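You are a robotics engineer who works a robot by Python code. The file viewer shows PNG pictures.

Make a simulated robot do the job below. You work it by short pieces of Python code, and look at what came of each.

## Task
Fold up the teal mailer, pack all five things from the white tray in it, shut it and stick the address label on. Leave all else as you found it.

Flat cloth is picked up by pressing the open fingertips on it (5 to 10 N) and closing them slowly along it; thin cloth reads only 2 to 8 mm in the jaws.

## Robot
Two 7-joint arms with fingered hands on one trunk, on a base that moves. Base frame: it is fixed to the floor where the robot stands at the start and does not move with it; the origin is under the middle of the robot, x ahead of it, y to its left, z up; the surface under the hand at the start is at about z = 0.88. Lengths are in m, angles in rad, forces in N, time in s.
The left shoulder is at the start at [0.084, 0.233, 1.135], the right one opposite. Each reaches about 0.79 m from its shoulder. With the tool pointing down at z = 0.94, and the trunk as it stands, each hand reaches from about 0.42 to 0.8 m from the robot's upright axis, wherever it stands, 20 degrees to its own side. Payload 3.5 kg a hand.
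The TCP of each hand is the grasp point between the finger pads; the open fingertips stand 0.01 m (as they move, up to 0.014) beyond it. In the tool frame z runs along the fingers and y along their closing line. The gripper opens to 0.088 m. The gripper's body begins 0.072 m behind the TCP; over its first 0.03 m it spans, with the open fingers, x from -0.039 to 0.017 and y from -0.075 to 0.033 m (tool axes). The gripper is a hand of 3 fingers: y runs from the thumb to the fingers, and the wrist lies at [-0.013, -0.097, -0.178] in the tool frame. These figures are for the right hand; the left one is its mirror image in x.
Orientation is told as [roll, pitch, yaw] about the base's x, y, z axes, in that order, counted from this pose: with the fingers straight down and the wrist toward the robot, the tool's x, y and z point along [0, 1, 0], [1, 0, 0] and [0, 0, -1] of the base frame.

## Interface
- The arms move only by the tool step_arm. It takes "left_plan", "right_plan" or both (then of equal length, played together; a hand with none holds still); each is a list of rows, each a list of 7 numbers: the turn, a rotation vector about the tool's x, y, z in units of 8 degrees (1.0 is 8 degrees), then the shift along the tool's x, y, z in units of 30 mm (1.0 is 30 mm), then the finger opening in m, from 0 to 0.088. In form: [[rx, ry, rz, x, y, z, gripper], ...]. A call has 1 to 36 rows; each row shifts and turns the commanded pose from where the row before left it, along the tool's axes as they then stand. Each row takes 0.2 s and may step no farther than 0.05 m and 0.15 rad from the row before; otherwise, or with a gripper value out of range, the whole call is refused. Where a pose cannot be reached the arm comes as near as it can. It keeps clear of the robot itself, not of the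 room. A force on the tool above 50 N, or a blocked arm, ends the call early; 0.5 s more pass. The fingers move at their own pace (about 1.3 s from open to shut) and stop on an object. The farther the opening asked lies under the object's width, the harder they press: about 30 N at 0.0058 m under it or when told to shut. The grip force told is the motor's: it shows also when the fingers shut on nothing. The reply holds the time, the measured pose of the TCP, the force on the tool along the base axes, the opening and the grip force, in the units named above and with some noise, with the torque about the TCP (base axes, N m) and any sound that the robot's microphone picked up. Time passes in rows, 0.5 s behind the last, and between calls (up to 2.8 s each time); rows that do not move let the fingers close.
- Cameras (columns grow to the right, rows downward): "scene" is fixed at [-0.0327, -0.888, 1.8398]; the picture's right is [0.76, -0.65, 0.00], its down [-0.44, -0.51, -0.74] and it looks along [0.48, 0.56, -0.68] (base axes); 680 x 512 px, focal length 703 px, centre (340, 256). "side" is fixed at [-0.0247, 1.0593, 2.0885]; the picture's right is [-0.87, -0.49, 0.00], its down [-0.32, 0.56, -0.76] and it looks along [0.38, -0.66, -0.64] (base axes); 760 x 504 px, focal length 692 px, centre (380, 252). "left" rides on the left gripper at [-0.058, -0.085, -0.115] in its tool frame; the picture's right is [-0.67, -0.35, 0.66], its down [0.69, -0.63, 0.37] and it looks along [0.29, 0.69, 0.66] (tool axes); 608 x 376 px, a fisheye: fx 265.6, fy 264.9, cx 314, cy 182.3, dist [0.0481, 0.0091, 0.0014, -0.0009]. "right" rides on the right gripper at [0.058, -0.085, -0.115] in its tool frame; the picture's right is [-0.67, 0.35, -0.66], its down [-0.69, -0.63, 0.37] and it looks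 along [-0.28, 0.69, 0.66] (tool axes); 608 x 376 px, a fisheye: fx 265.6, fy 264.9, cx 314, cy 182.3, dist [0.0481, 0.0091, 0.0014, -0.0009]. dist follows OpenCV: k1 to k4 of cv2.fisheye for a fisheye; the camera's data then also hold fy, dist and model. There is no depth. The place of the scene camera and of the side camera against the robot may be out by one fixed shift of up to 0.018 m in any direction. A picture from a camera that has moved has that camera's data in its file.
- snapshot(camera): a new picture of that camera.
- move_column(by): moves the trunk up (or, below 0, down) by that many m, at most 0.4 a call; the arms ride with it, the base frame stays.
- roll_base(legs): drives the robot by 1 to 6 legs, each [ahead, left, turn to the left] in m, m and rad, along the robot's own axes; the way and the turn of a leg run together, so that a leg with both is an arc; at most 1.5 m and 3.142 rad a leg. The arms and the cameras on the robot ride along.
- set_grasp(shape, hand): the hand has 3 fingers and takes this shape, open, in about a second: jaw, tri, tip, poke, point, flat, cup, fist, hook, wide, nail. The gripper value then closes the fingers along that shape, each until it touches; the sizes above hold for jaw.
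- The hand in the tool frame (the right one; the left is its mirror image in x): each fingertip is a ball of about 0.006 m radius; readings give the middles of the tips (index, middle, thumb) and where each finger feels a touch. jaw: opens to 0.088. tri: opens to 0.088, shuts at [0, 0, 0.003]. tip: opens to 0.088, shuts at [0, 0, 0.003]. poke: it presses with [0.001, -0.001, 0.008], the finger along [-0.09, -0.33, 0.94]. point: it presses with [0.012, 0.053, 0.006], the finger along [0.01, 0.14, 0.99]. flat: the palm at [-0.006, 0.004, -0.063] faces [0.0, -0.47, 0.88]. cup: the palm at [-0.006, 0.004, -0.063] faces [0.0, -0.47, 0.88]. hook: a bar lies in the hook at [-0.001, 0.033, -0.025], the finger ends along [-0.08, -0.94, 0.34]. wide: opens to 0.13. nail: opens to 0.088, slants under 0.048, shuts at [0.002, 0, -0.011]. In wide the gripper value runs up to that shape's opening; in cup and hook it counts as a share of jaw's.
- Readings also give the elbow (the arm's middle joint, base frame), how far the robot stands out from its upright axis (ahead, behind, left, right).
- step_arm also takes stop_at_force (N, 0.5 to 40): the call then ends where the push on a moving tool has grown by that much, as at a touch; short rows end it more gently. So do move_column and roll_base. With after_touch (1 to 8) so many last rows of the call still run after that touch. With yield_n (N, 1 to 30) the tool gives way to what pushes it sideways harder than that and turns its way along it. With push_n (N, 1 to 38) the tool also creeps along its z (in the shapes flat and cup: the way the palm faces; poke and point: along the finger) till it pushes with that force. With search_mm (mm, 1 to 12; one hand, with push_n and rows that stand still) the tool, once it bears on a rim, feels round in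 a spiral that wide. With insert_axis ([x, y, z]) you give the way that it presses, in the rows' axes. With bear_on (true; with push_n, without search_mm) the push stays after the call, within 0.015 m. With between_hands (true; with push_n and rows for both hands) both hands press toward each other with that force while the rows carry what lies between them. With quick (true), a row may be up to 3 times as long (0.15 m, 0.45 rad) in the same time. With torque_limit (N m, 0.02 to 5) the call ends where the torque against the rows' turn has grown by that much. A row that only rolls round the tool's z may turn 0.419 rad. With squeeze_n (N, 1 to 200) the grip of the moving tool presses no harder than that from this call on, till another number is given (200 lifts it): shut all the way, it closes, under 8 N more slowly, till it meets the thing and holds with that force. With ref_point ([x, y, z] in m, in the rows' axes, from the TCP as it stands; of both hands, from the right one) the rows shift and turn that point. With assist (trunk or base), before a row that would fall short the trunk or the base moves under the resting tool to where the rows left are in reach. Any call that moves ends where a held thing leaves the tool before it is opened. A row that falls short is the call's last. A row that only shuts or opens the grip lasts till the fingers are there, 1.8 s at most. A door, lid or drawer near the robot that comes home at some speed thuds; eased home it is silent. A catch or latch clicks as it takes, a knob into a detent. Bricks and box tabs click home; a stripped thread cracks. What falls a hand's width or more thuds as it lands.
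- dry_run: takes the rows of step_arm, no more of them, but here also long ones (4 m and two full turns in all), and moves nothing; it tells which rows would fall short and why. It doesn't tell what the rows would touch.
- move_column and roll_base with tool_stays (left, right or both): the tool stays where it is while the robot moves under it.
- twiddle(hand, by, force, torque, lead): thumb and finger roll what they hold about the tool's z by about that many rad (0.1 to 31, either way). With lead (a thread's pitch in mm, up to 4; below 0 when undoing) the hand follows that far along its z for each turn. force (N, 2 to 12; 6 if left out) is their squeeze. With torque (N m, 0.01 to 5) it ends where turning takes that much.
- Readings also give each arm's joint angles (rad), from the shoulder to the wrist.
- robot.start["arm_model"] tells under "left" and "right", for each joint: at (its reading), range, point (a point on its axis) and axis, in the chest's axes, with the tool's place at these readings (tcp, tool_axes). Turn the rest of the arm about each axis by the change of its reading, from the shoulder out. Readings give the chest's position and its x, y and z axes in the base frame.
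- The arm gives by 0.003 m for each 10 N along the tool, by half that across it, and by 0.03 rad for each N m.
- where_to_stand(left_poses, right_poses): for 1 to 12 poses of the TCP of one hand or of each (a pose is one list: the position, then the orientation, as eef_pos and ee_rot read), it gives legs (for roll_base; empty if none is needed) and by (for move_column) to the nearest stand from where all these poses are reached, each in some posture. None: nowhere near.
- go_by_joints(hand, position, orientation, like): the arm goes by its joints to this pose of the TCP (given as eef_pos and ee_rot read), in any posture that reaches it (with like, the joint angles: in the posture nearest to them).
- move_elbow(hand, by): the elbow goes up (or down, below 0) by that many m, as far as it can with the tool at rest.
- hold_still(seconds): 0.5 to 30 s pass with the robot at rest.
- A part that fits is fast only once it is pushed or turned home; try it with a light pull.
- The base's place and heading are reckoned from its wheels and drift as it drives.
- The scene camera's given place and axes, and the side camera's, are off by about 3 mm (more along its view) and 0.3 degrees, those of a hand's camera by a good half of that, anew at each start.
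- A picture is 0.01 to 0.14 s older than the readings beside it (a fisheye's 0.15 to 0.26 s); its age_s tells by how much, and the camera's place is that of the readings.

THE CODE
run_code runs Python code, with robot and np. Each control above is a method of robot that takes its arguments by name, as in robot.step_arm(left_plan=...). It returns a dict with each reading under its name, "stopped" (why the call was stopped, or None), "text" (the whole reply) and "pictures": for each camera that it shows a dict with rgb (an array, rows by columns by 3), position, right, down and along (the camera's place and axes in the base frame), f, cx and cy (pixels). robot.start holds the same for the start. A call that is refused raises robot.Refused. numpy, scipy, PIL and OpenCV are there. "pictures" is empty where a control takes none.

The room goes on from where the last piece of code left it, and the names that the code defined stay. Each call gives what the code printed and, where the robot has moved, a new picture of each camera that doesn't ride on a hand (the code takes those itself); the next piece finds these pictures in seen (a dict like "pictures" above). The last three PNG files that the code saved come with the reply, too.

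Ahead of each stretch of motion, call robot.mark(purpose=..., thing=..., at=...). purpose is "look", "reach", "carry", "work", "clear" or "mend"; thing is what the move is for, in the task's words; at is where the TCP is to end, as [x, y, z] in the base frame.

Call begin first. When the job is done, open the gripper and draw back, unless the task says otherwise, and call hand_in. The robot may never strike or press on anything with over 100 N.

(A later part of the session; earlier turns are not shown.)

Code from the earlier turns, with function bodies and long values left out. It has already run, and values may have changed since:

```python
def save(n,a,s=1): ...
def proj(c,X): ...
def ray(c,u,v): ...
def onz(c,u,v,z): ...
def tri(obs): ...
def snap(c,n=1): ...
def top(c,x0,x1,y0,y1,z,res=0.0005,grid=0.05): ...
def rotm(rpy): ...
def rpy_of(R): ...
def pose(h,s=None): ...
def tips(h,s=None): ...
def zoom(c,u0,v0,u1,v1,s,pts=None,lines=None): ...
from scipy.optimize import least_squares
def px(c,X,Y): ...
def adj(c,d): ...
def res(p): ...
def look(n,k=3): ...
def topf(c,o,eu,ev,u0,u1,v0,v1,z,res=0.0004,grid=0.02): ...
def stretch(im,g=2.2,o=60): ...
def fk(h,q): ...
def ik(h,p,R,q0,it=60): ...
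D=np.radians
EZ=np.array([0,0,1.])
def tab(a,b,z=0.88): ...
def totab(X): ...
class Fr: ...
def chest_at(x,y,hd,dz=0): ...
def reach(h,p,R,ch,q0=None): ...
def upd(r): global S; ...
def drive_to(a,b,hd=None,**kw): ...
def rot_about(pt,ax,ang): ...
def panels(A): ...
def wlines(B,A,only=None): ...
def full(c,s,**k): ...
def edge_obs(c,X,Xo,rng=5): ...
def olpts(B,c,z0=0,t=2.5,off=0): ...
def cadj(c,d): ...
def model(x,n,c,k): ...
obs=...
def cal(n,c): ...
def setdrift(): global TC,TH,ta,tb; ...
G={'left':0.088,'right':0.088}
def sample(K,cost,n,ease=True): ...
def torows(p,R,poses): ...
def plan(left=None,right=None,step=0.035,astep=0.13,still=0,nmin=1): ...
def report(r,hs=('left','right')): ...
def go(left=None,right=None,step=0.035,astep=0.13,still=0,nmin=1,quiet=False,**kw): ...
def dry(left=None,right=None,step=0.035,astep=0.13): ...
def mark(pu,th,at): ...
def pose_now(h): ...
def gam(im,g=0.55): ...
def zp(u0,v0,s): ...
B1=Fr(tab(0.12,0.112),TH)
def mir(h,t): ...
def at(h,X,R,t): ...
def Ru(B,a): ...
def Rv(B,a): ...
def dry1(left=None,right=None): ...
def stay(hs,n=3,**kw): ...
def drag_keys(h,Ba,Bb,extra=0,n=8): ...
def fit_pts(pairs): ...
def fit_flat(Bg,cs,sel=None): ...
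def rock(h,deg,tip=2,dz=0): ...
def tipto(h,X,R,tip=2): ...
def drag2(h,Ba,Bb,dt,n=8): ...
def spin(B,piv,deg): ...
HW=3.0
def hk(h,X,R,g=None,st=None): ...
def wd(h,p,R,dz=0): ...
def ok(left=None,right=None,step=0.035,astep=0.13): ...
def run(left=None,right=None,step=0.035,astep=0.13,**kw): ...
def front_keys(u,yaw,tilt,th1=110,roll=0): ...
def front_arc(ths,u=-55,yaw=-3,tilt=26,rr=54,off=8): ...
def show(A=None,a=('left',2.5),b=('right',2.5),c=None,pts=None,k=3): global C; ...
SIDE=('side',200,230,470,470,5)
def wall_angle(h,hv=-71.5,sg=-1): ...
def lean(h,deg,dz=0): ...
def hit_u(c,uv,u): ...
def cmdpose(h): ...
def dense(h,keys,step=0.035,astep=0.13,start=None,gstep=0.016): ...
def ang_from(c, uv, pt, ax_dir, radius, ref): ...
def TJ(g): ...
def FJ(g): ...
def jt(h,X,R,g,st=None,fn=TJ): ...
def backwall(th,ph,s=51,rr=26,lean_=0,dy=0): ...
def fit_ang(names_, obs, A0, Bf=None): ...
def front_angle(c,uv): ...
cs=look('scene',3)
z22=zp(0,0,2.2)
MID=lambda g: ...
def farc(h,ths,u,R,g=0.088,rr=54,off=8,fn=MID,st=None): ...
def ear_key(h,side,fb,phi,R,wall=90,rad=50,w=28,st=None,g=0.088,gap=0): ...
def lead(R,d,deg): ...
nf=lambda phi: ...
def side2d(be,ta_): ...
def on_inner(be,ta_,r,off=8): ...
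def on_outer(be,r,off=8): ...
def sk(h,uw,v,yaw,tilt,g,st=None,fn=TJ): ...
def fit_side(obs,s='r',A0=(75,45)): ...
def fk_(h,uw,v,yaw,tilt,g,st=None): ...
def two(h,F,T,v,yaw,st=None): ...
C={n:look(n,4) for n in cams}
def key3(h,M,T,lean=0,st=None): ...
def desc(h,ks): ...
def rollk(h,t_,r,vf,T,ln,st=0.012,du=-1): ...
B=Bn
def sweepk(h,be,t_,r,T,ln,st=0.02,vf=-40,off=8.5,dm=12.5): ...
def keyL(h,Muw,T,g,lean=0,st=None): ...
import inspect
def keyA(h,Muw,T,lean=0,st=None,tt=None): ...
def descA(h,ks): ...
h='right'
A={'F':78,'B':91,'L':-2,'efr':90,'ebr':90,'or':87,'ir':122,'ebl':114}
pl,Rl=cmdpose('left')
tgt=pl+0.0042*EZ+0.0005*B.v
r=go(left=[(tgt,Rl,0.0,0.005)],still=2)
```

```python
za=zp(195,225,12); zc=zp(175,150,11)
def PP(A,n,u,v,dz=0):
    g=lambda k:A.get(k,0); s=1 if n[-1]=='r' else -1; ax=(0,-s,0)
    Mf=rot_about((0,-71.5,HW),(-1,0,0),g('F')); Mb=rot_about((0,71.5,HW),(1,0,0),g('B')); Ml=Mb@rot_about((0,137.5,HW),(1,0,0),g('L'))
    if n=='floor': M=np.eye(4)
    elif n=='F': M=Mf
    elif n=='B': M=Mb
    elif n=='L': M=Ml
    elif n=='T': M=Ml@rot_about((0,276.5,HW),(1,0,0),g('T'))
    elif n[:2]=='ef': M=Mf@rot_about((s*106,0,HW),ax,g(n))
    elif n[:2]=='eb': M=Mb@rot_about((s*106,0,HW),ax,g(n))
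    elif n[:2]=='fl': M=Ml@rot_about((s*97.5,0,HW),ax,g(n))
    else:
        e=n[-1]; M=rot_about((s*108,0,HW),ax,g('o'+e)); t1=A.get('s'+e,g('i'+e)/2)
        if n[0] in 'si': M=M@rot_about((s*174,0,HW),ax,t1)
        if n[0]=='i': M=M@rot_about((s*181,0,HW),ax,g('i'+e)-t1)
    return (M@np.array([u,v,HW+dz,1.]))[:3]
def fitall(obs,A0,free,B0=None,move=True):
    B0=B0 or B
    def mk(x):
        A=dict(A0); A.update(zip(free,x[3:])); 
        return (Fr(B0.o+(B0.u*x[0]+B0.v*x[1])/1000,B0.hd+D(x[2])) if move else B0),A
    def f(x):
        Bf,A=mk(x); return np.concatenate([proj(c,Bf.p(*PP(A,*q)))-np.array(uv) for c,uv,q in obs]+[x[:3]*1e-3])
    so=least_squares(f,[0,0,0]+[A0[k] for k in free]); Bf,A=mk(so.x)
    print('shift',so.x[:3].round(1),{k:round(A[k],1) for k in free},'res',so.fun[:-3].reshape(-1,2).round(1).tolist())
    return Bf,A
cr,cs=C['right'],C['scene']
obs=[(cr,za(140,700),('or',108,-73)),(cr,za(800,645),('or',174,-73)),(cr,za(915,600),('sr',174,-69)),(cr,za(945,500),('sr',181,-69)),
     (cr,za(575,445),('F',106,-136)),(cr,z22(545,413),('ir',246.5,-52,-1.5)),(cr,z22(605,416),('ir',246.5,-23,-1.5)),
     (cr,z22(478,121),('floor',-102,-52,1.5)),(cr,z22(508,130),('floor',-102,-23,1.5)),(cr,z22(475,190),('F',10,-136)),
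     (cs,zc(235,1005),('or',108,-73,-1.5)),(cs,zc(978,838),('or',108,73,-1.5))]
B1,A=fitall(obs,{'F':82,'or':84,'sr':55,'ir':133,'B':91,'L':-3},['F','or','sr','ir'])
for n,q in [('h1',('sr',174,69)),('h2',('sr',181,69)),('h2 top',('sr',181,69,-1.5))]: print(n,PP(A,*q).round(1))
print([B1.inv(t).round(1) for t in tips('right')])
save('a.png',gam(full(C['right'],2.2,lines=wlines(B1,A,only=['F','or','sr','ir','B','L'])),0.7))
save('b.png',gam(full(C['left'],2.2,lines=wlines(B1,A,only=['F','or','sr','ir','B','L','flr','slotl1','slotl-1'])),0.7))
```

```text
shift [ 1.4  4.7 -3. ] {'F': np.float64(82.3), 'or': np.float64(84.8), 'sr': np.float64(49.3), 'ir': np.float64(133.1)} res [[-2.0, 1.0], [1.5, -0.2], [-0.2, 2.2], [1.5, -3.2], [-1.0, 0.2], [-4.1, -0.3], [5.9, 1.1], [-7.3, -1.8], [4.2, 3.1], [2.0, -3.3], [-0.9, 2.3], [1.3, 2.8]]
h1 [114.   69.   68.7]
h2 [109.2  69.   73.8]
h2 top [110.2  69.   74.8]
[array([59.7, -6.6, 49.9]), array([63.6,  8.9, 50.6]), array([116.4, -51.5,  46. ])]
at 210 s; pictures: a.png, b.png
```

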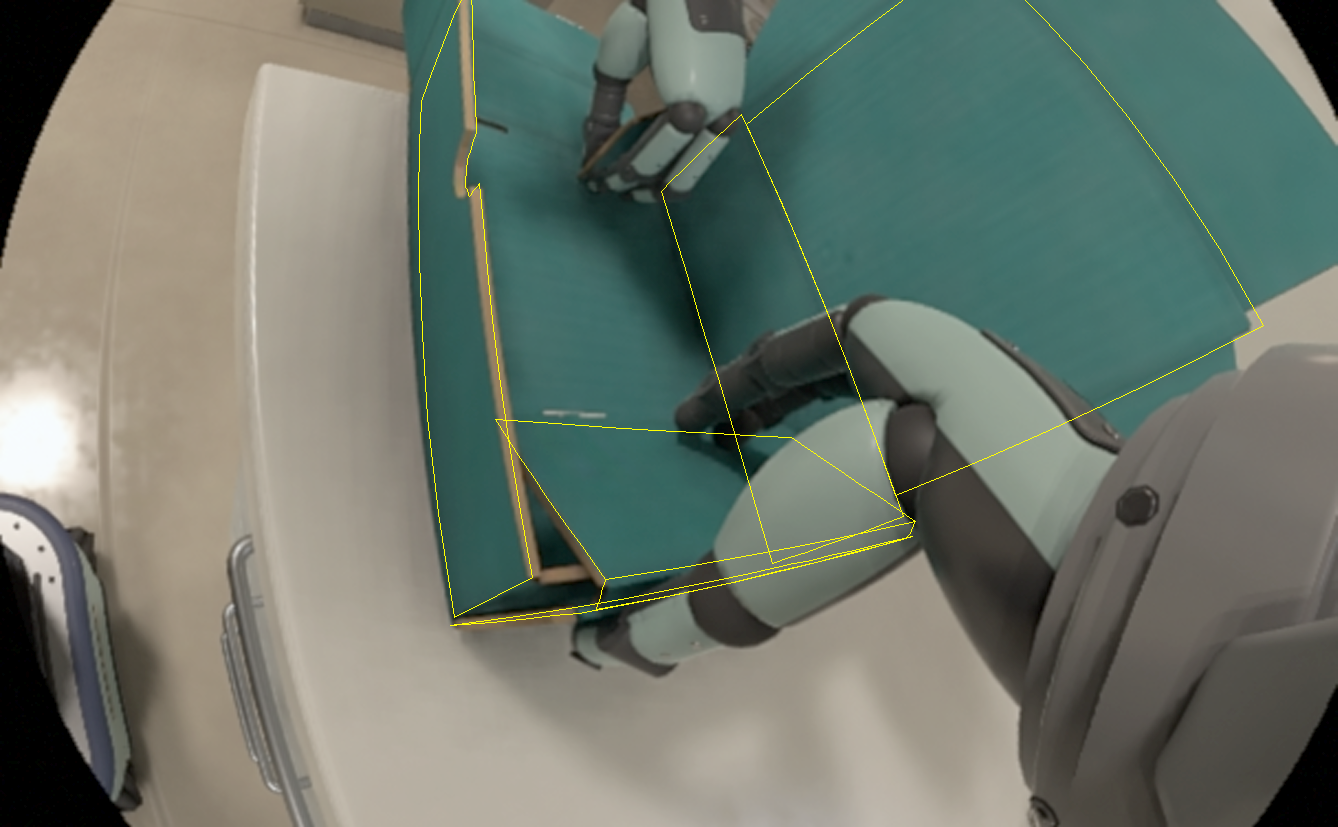

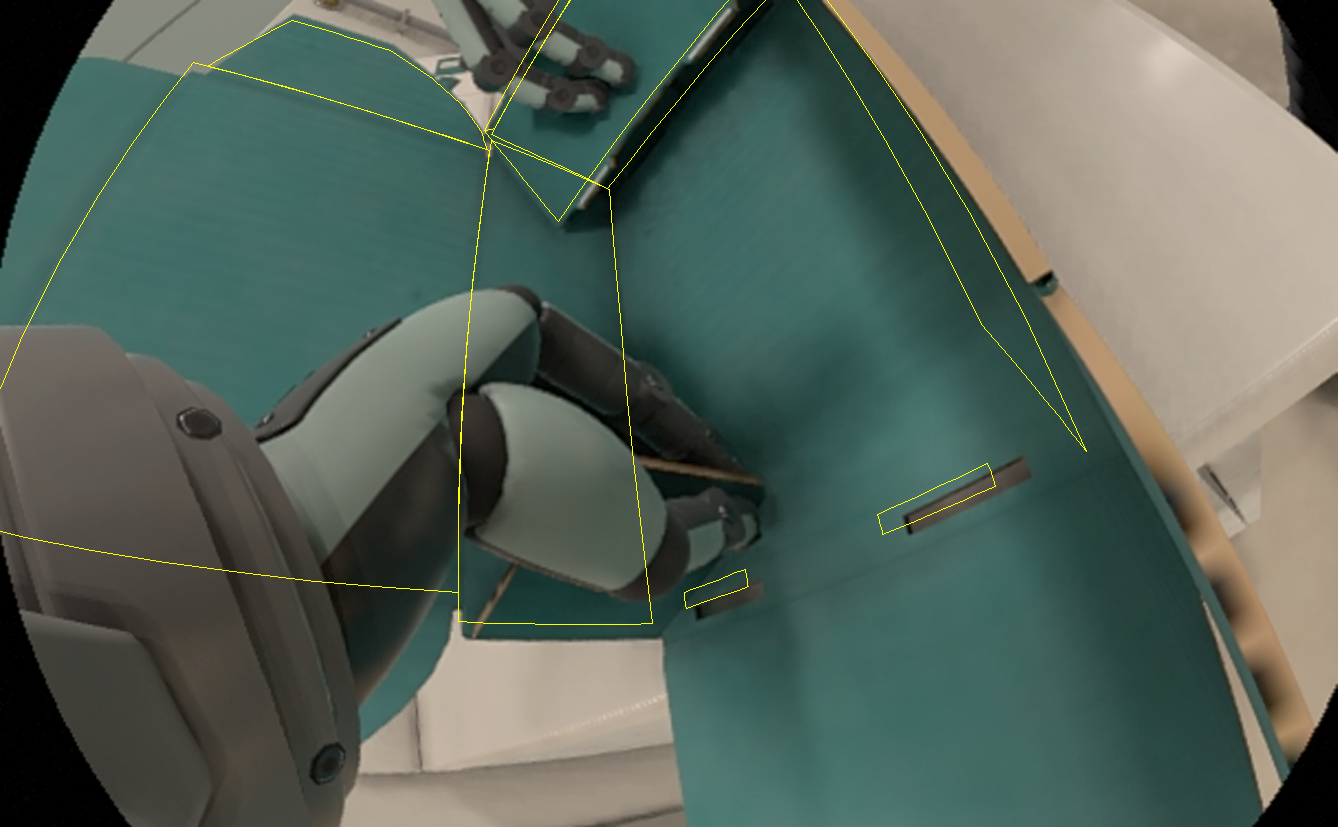

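```python
B=Fr(B.o+(B.u*-3+B.v*2)/1000,B.hd+D(-1.4))
print([B.inv(t).round(1) for t in tips('right')], B.inv(pose('left')[0]))
g=0.078
kr=[keyL(h,(69,58),(125.5,-58,48),g,-2,0.006)]
desc(h,kr)
pl,Rl=cmdpose('left'); tgt=pl+0.001*EZ
G['right']=g
mark('mend','right side wall of the teal mailer',kr[-1][0])
r=go(left=[(tgt,Rl,0.0)],right=kr,still=3)
show(None,a=('left',2.2),b=('right',2.2),c=SIDE)
```

```text
[array([63.8, -5.5, 49.9]), array([68.1,  9.9, 50.6]), array([119.2, -52. ,  46. ])] [-81.7118  20.7587  16.7   ]
[69. 12. 58.] [125. -58.  48.] g 0.078 yaw 45 tilt 6 roll 1 wd 0.366
left tcp [-81.3  20.5  19. ] yaw -69.4 tilt -0.3 roll 13.5 F [-0.  -0.4  2.7] g 0.0015 30.0 tips [[-77.1, 17.2, 15.3], [-82.9, 31.7, 20.8], [-86.5, 17.9, 17.7]]
right tcp [ 94.7 -28.2  57.4] yaw 44.2 tilt 6.0 roll 0.9 F [-2.4  1.6  1.8] g 0.078 0.2 tips [[59.5, 0.5, 58.0], [69.2, 12.4, 60.1], [126.1, -60.5, 50.4]]
  | left_mean force: [0.61, 0.11, 1.45]
  | left_touch: [[-0.0052, 0.0003, 0.0016], [0.0112, -0.001, 0.0018], [-0.001, -0.0025, 0.0005]]
  | right_mean force: [-0.21, 0.71, 1.11]
  | right_touch: [-, [-0.0136, 0.049, 0.0084], -]
  | left joints allow a turn about the tool's z of: [3.84, -2.618]
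  | right joints allow a turn about the tool's z of: [1.222, -4.538]
at 212 s; pictures: scene, side, a.png, b.png, c.png
```

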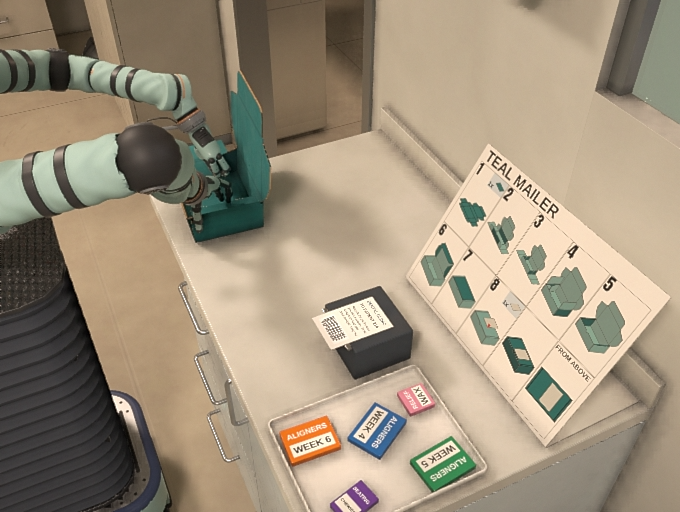

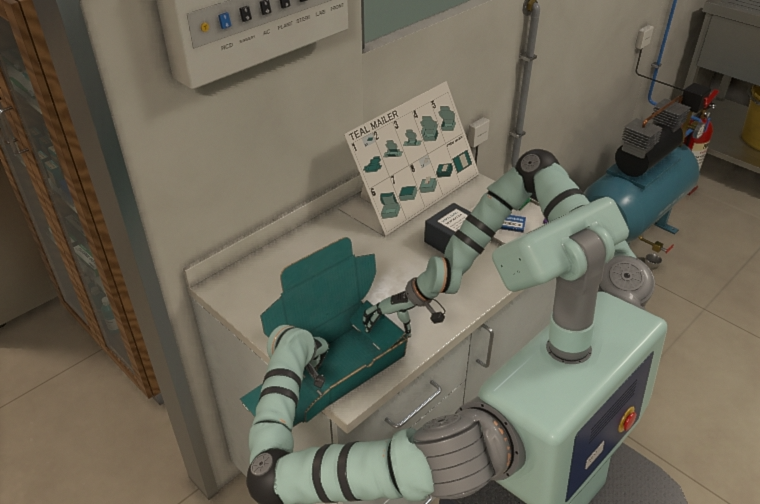

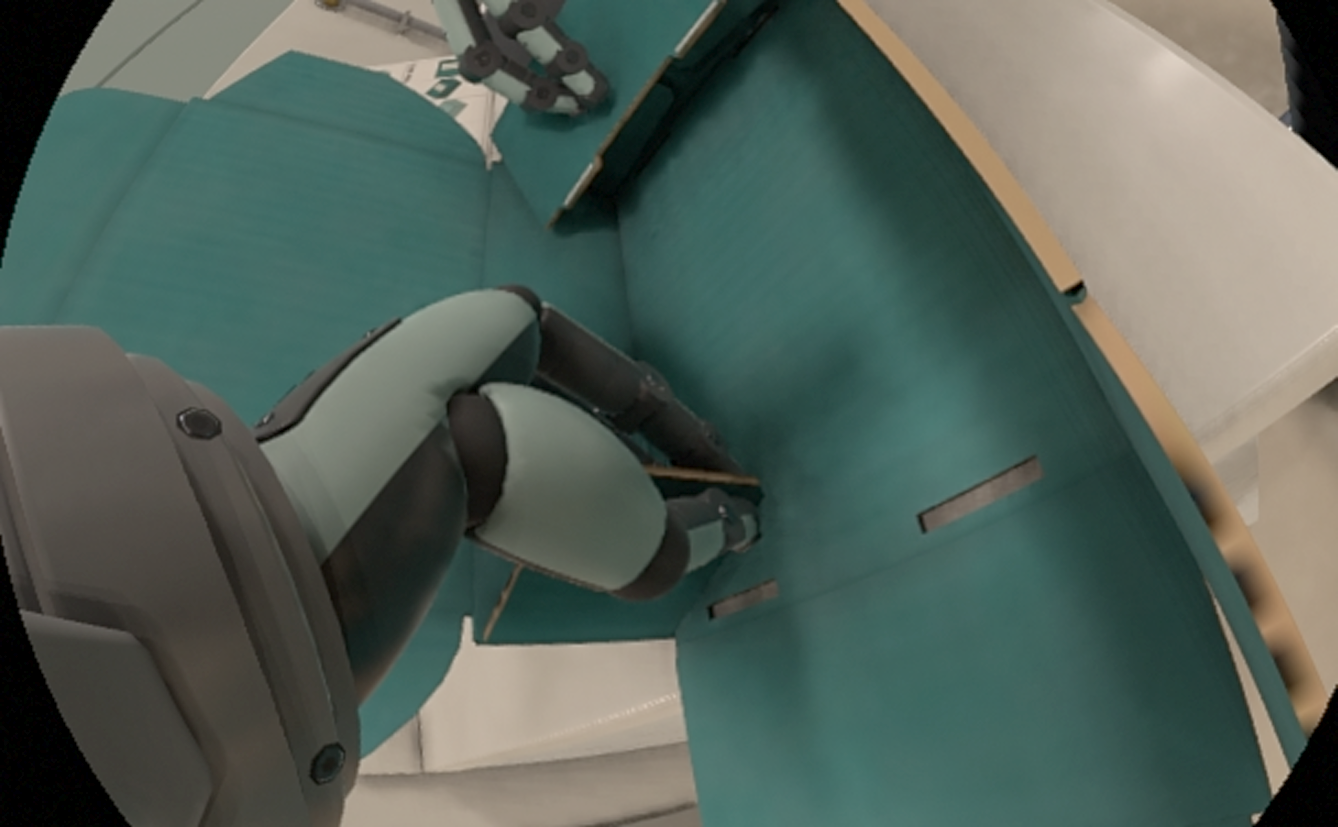

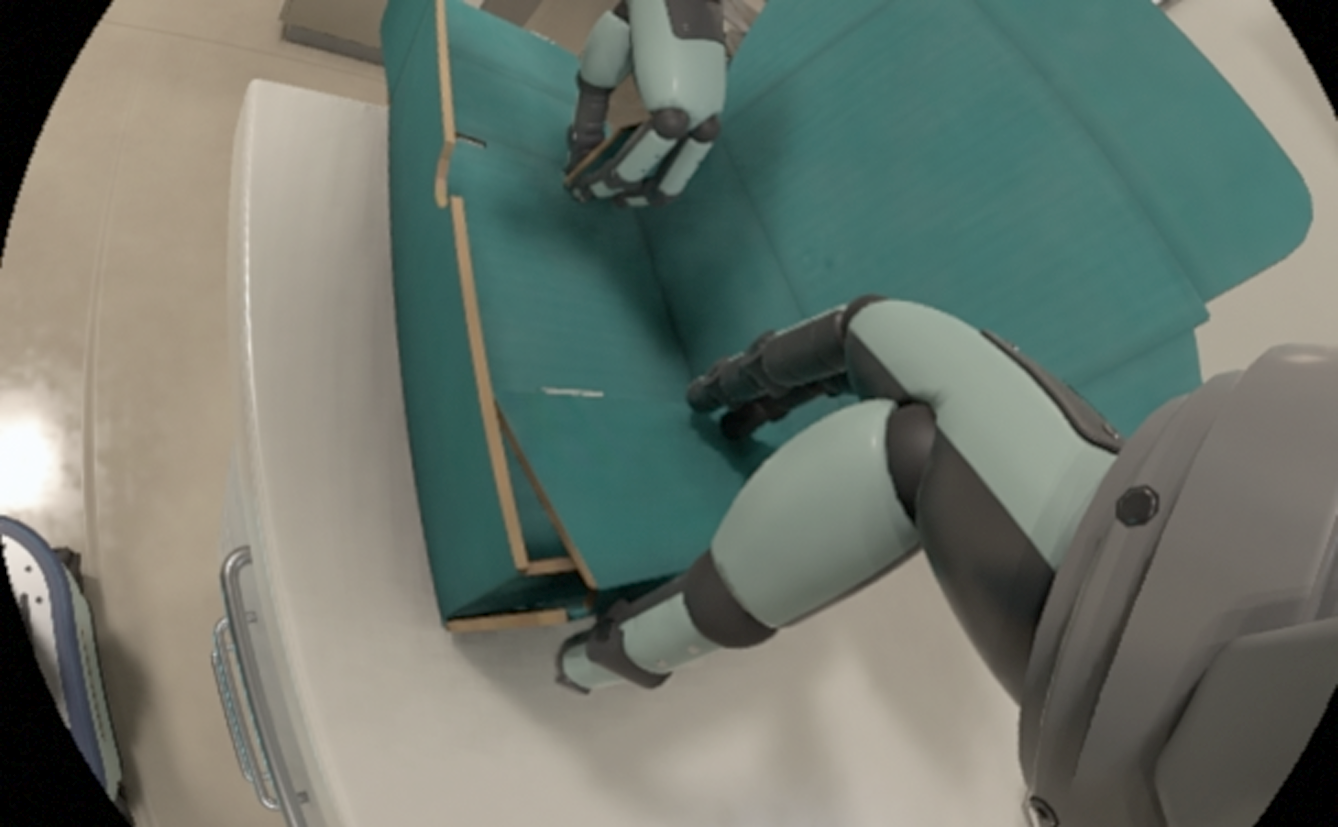

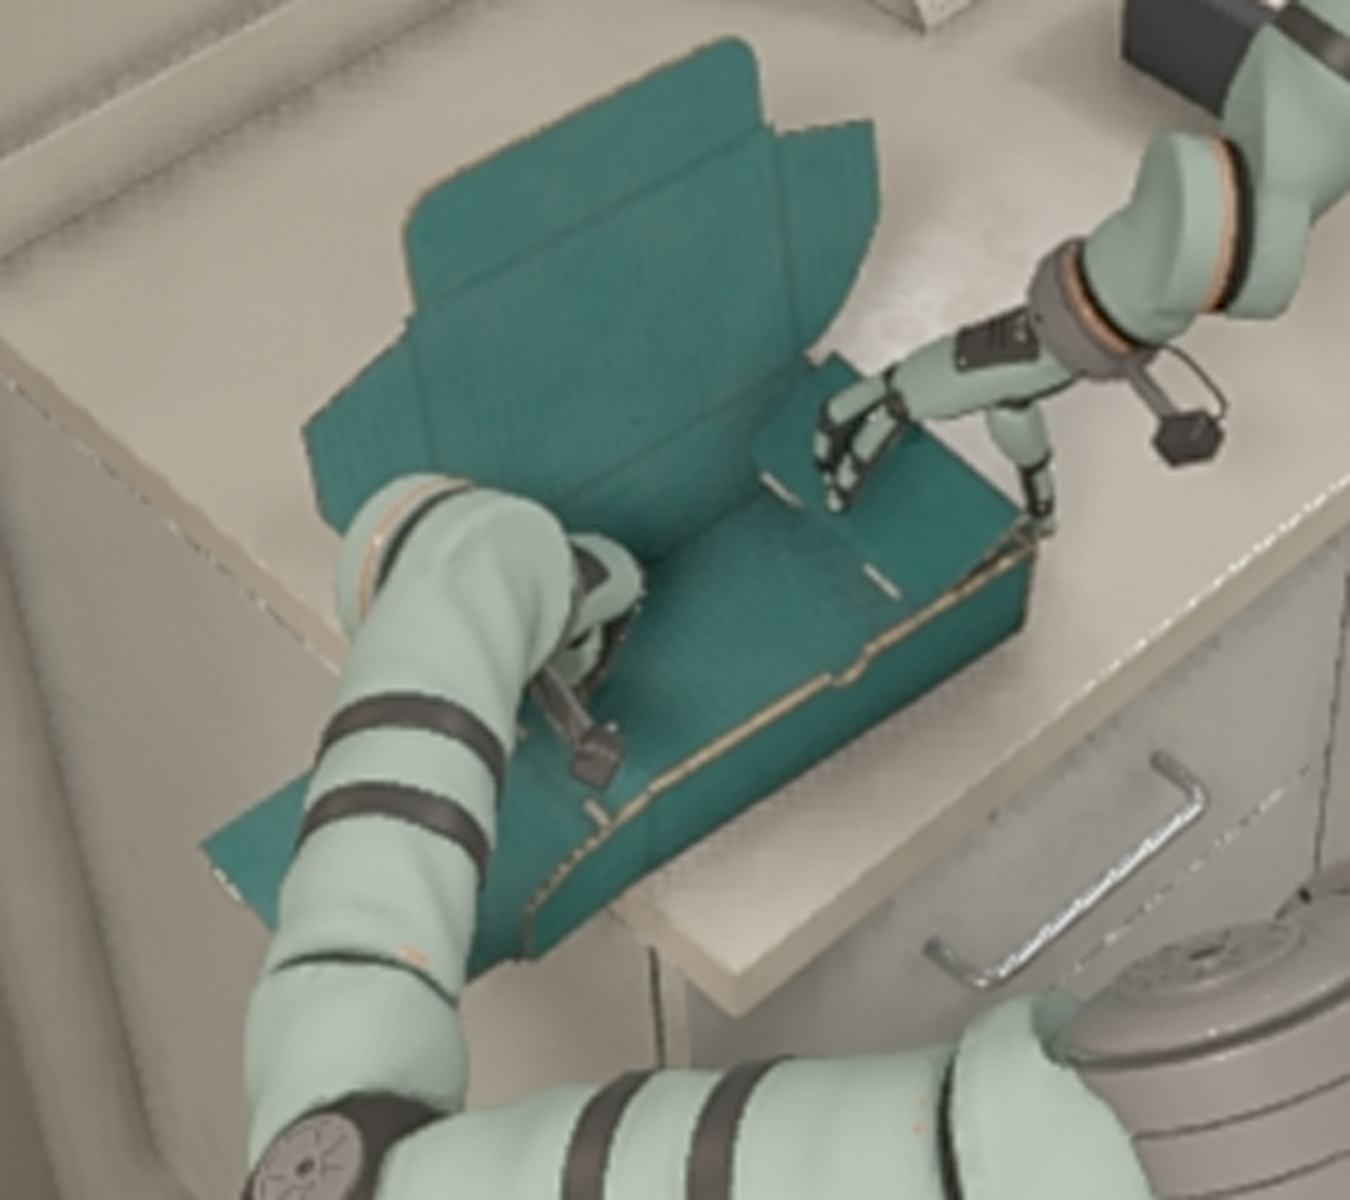

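```python
ks=[key3(h,(66,-2,58),(119,-47,48),-1,0.008),
    key3(h,(64,-12,54),(116,-36,45),0,0.007),
    key3(h,(69,-18,43),(116,-30,38),0,0.007),
    key3(h,(79,-20,34),(116,-29,31),0,0.007)]
desc(h,ks)
mark('work','right inner wall of the teal mailer',ks[-1][0])
r=run(right=ks,stop_at_force=10,squeeze_n=10); report(r,['left'])
show(None,a=('left',2.2),b=('right',2.2),c=SIDE)
```

```text
[66. -2. 58.] [119. -47.  48.] g 0.058 yaw 57 tilt 8 roll -0 wd 0.376
[ 64. -12.  54.] [116. -36.  45.] g 0.045 yaw 74 tilt 9 roll -1 wd 0.402
[ 69. -18.  43.] [116. -30.  38.] g 0.036 yaw 86 tilt 6 roll -1 wd 0.429
[ 79. -20.  34.] [116. -29.  31.] g 0.025 yaw 90 tilt 4 roll -1 wd 0.436
right tcp [ 97.8 -29.8  34. ] yaw 89.7 tilt 4.4 roll -0.8 F [-1.4 -0.3 -0.5] g 0.058 4.1 tips [[61.2, -34.0, 32.7], [61.0, -20.3, 33.4], [128.0, -30.1, 29.4]]
  | left_touch: [[-0.0054, 0.0, 0.002], [0.0088, -0.0006, 0.0016], [-0.0008, -0.0036, 0.001]]
  | right_touch: [[0.0048, 0.0312, 0.0074], [-0.0084, 0.0338, 0.0068], -]
  | right joints allow a turn about the tool's z of: [2.618, -4.887]
left tcp [-81.3  20.3  19. ] yaw -69.4 tilt -0.3 roll 13.5 F [ 0.4 -0.2  2.1] g 0.002 29.7 tips [[-77.1, 17.0, 15.3], [-81.9, 29.0, 19.2], [-86.5, 17.7, 17.7]]
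  | left_touch: [[-0.0054, 0.0, 0.002], [0.0088, -0.0006, 0.0016], [-0.0008, -0.0036, 0.001]]
  | right_touch: [[0.0048, 0.0312, 0.0074], [-0.0084, 0.0338, 0.0068], -]
  | right joints allow a turn about the tool's z of: [2.618, -4.887]
at 216 s; pictures: scene, side, a.png, b.png, c.png
```

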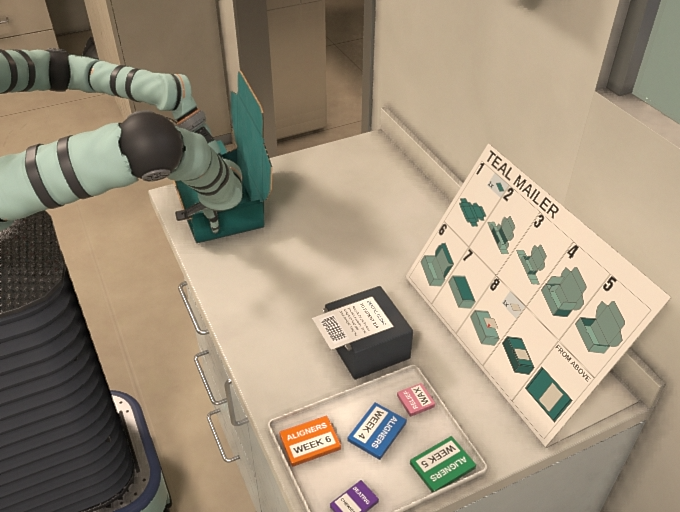

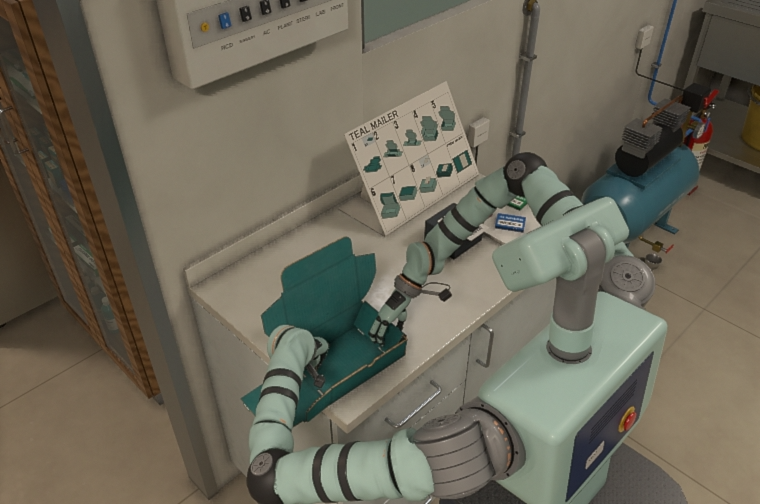

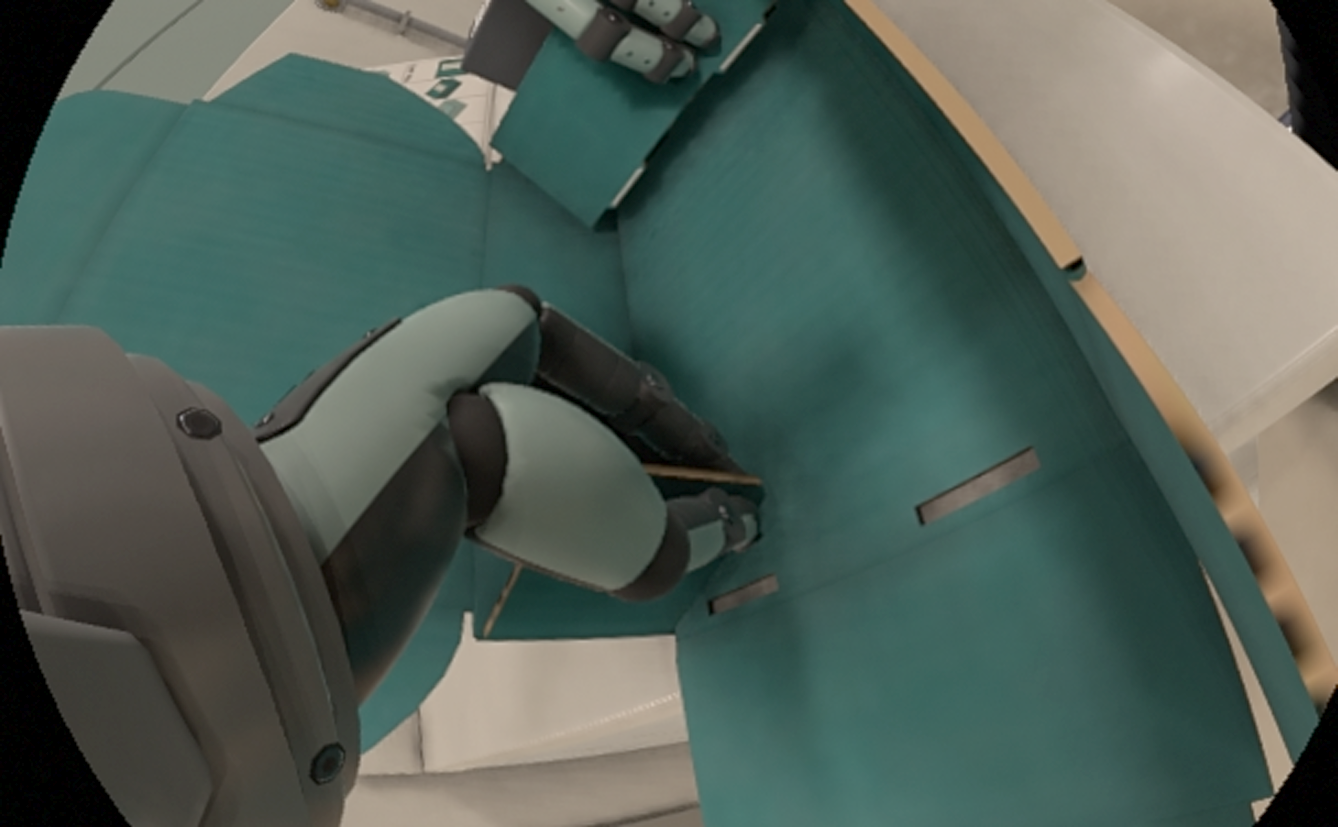

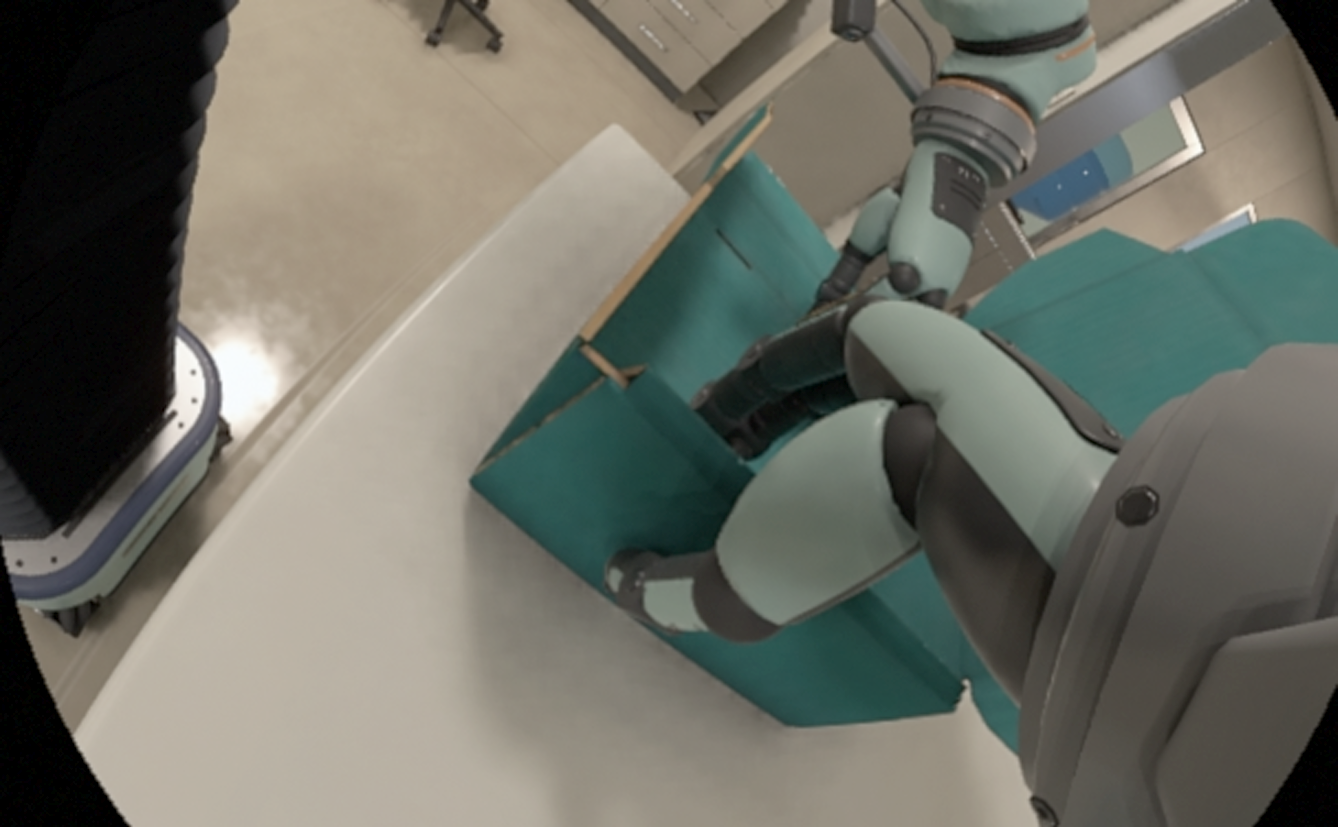

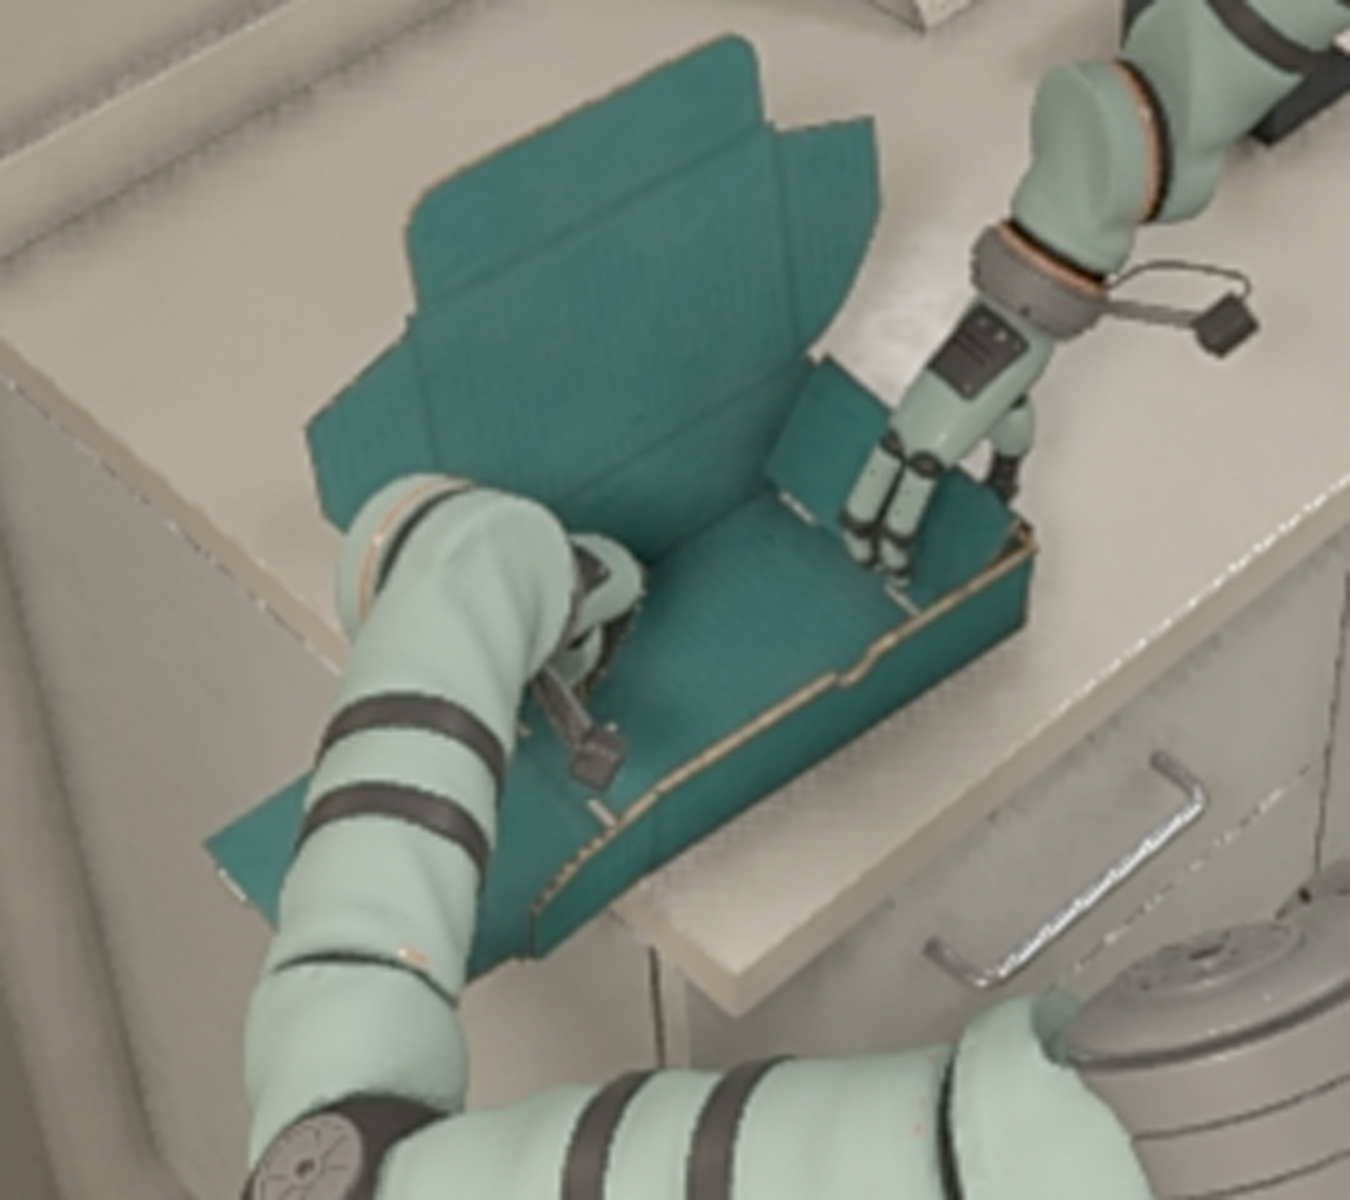

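```python
k=(B.p(104,-29,27),B.R(90,2),0.0,0.004)
G['right']=0.0
mark('work','right inner wall of the teal mailer',k[0])
r=go(right=[k],still=5,squeeze_n=30); report(r,['left'])
show(None,a=('left',2.2),b=('right',2.2),c=SIDE)
```

```text
right tcp [103.1 -29.3  29.5] yaw 90.0 tilt 2.4 roll -0.3 F [-0.1  0.1  8.1] g 0.024 23.3 tips [[84.9, -34.1, 26.6], [84.1, -19.8, 27.6], [115.0, -30.3, 27.5]]
  | left_mean force: [-0.33, -0.48, 1.97]
  | left_touch: [[-0.0048, -0.0002, 0.0024], [0.0091, -0.0003, 0.0008], [-0.0014, -0.0033, 0.0019]]
  | right_mean force: [0.23, 1.58, 7.23]
  | right_touch: [[0.0052, 0.0151, 0.0041], [-0.0094, 0.0145, 0.0032], [0.0015, -0.0078, 0.0018]]
  | right joints allow a turn about the tool's z of: [2.793, -6.283]
left tcp [-81.   20.2  19.1] yaw -69.5 tilt -0.3 roll 13.5 F [-0.1 -0.1  1.9] g 0.0023 29.9 tips [[-76.8, 16.8, 15.4], [-81.0, 29.0, 20.2], [-86.3, 17.6, 17.8]]
  | left_mean force: [-0.33, -0.48, 1.97]
  | left_touch: [[-0.0048, -0.0002, 0.0024], [0.0091, -0.0003, 0.0008], [-0.0014, -0.0033, 0.0019]]
  | right_mean force: [0.23, 1.58, 7.23]
  | right_touch: [[0.0052, 0.0151, 0.0041], [-0.0094, 0.0145, 0.0032], [0.0015, -0.0078, 0.0018]]
  | right joints allow a turn about the tool's z of: [2.793, -6.283]
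at 218 s; pictures: scene, side, a.png, b.png, c.png
```

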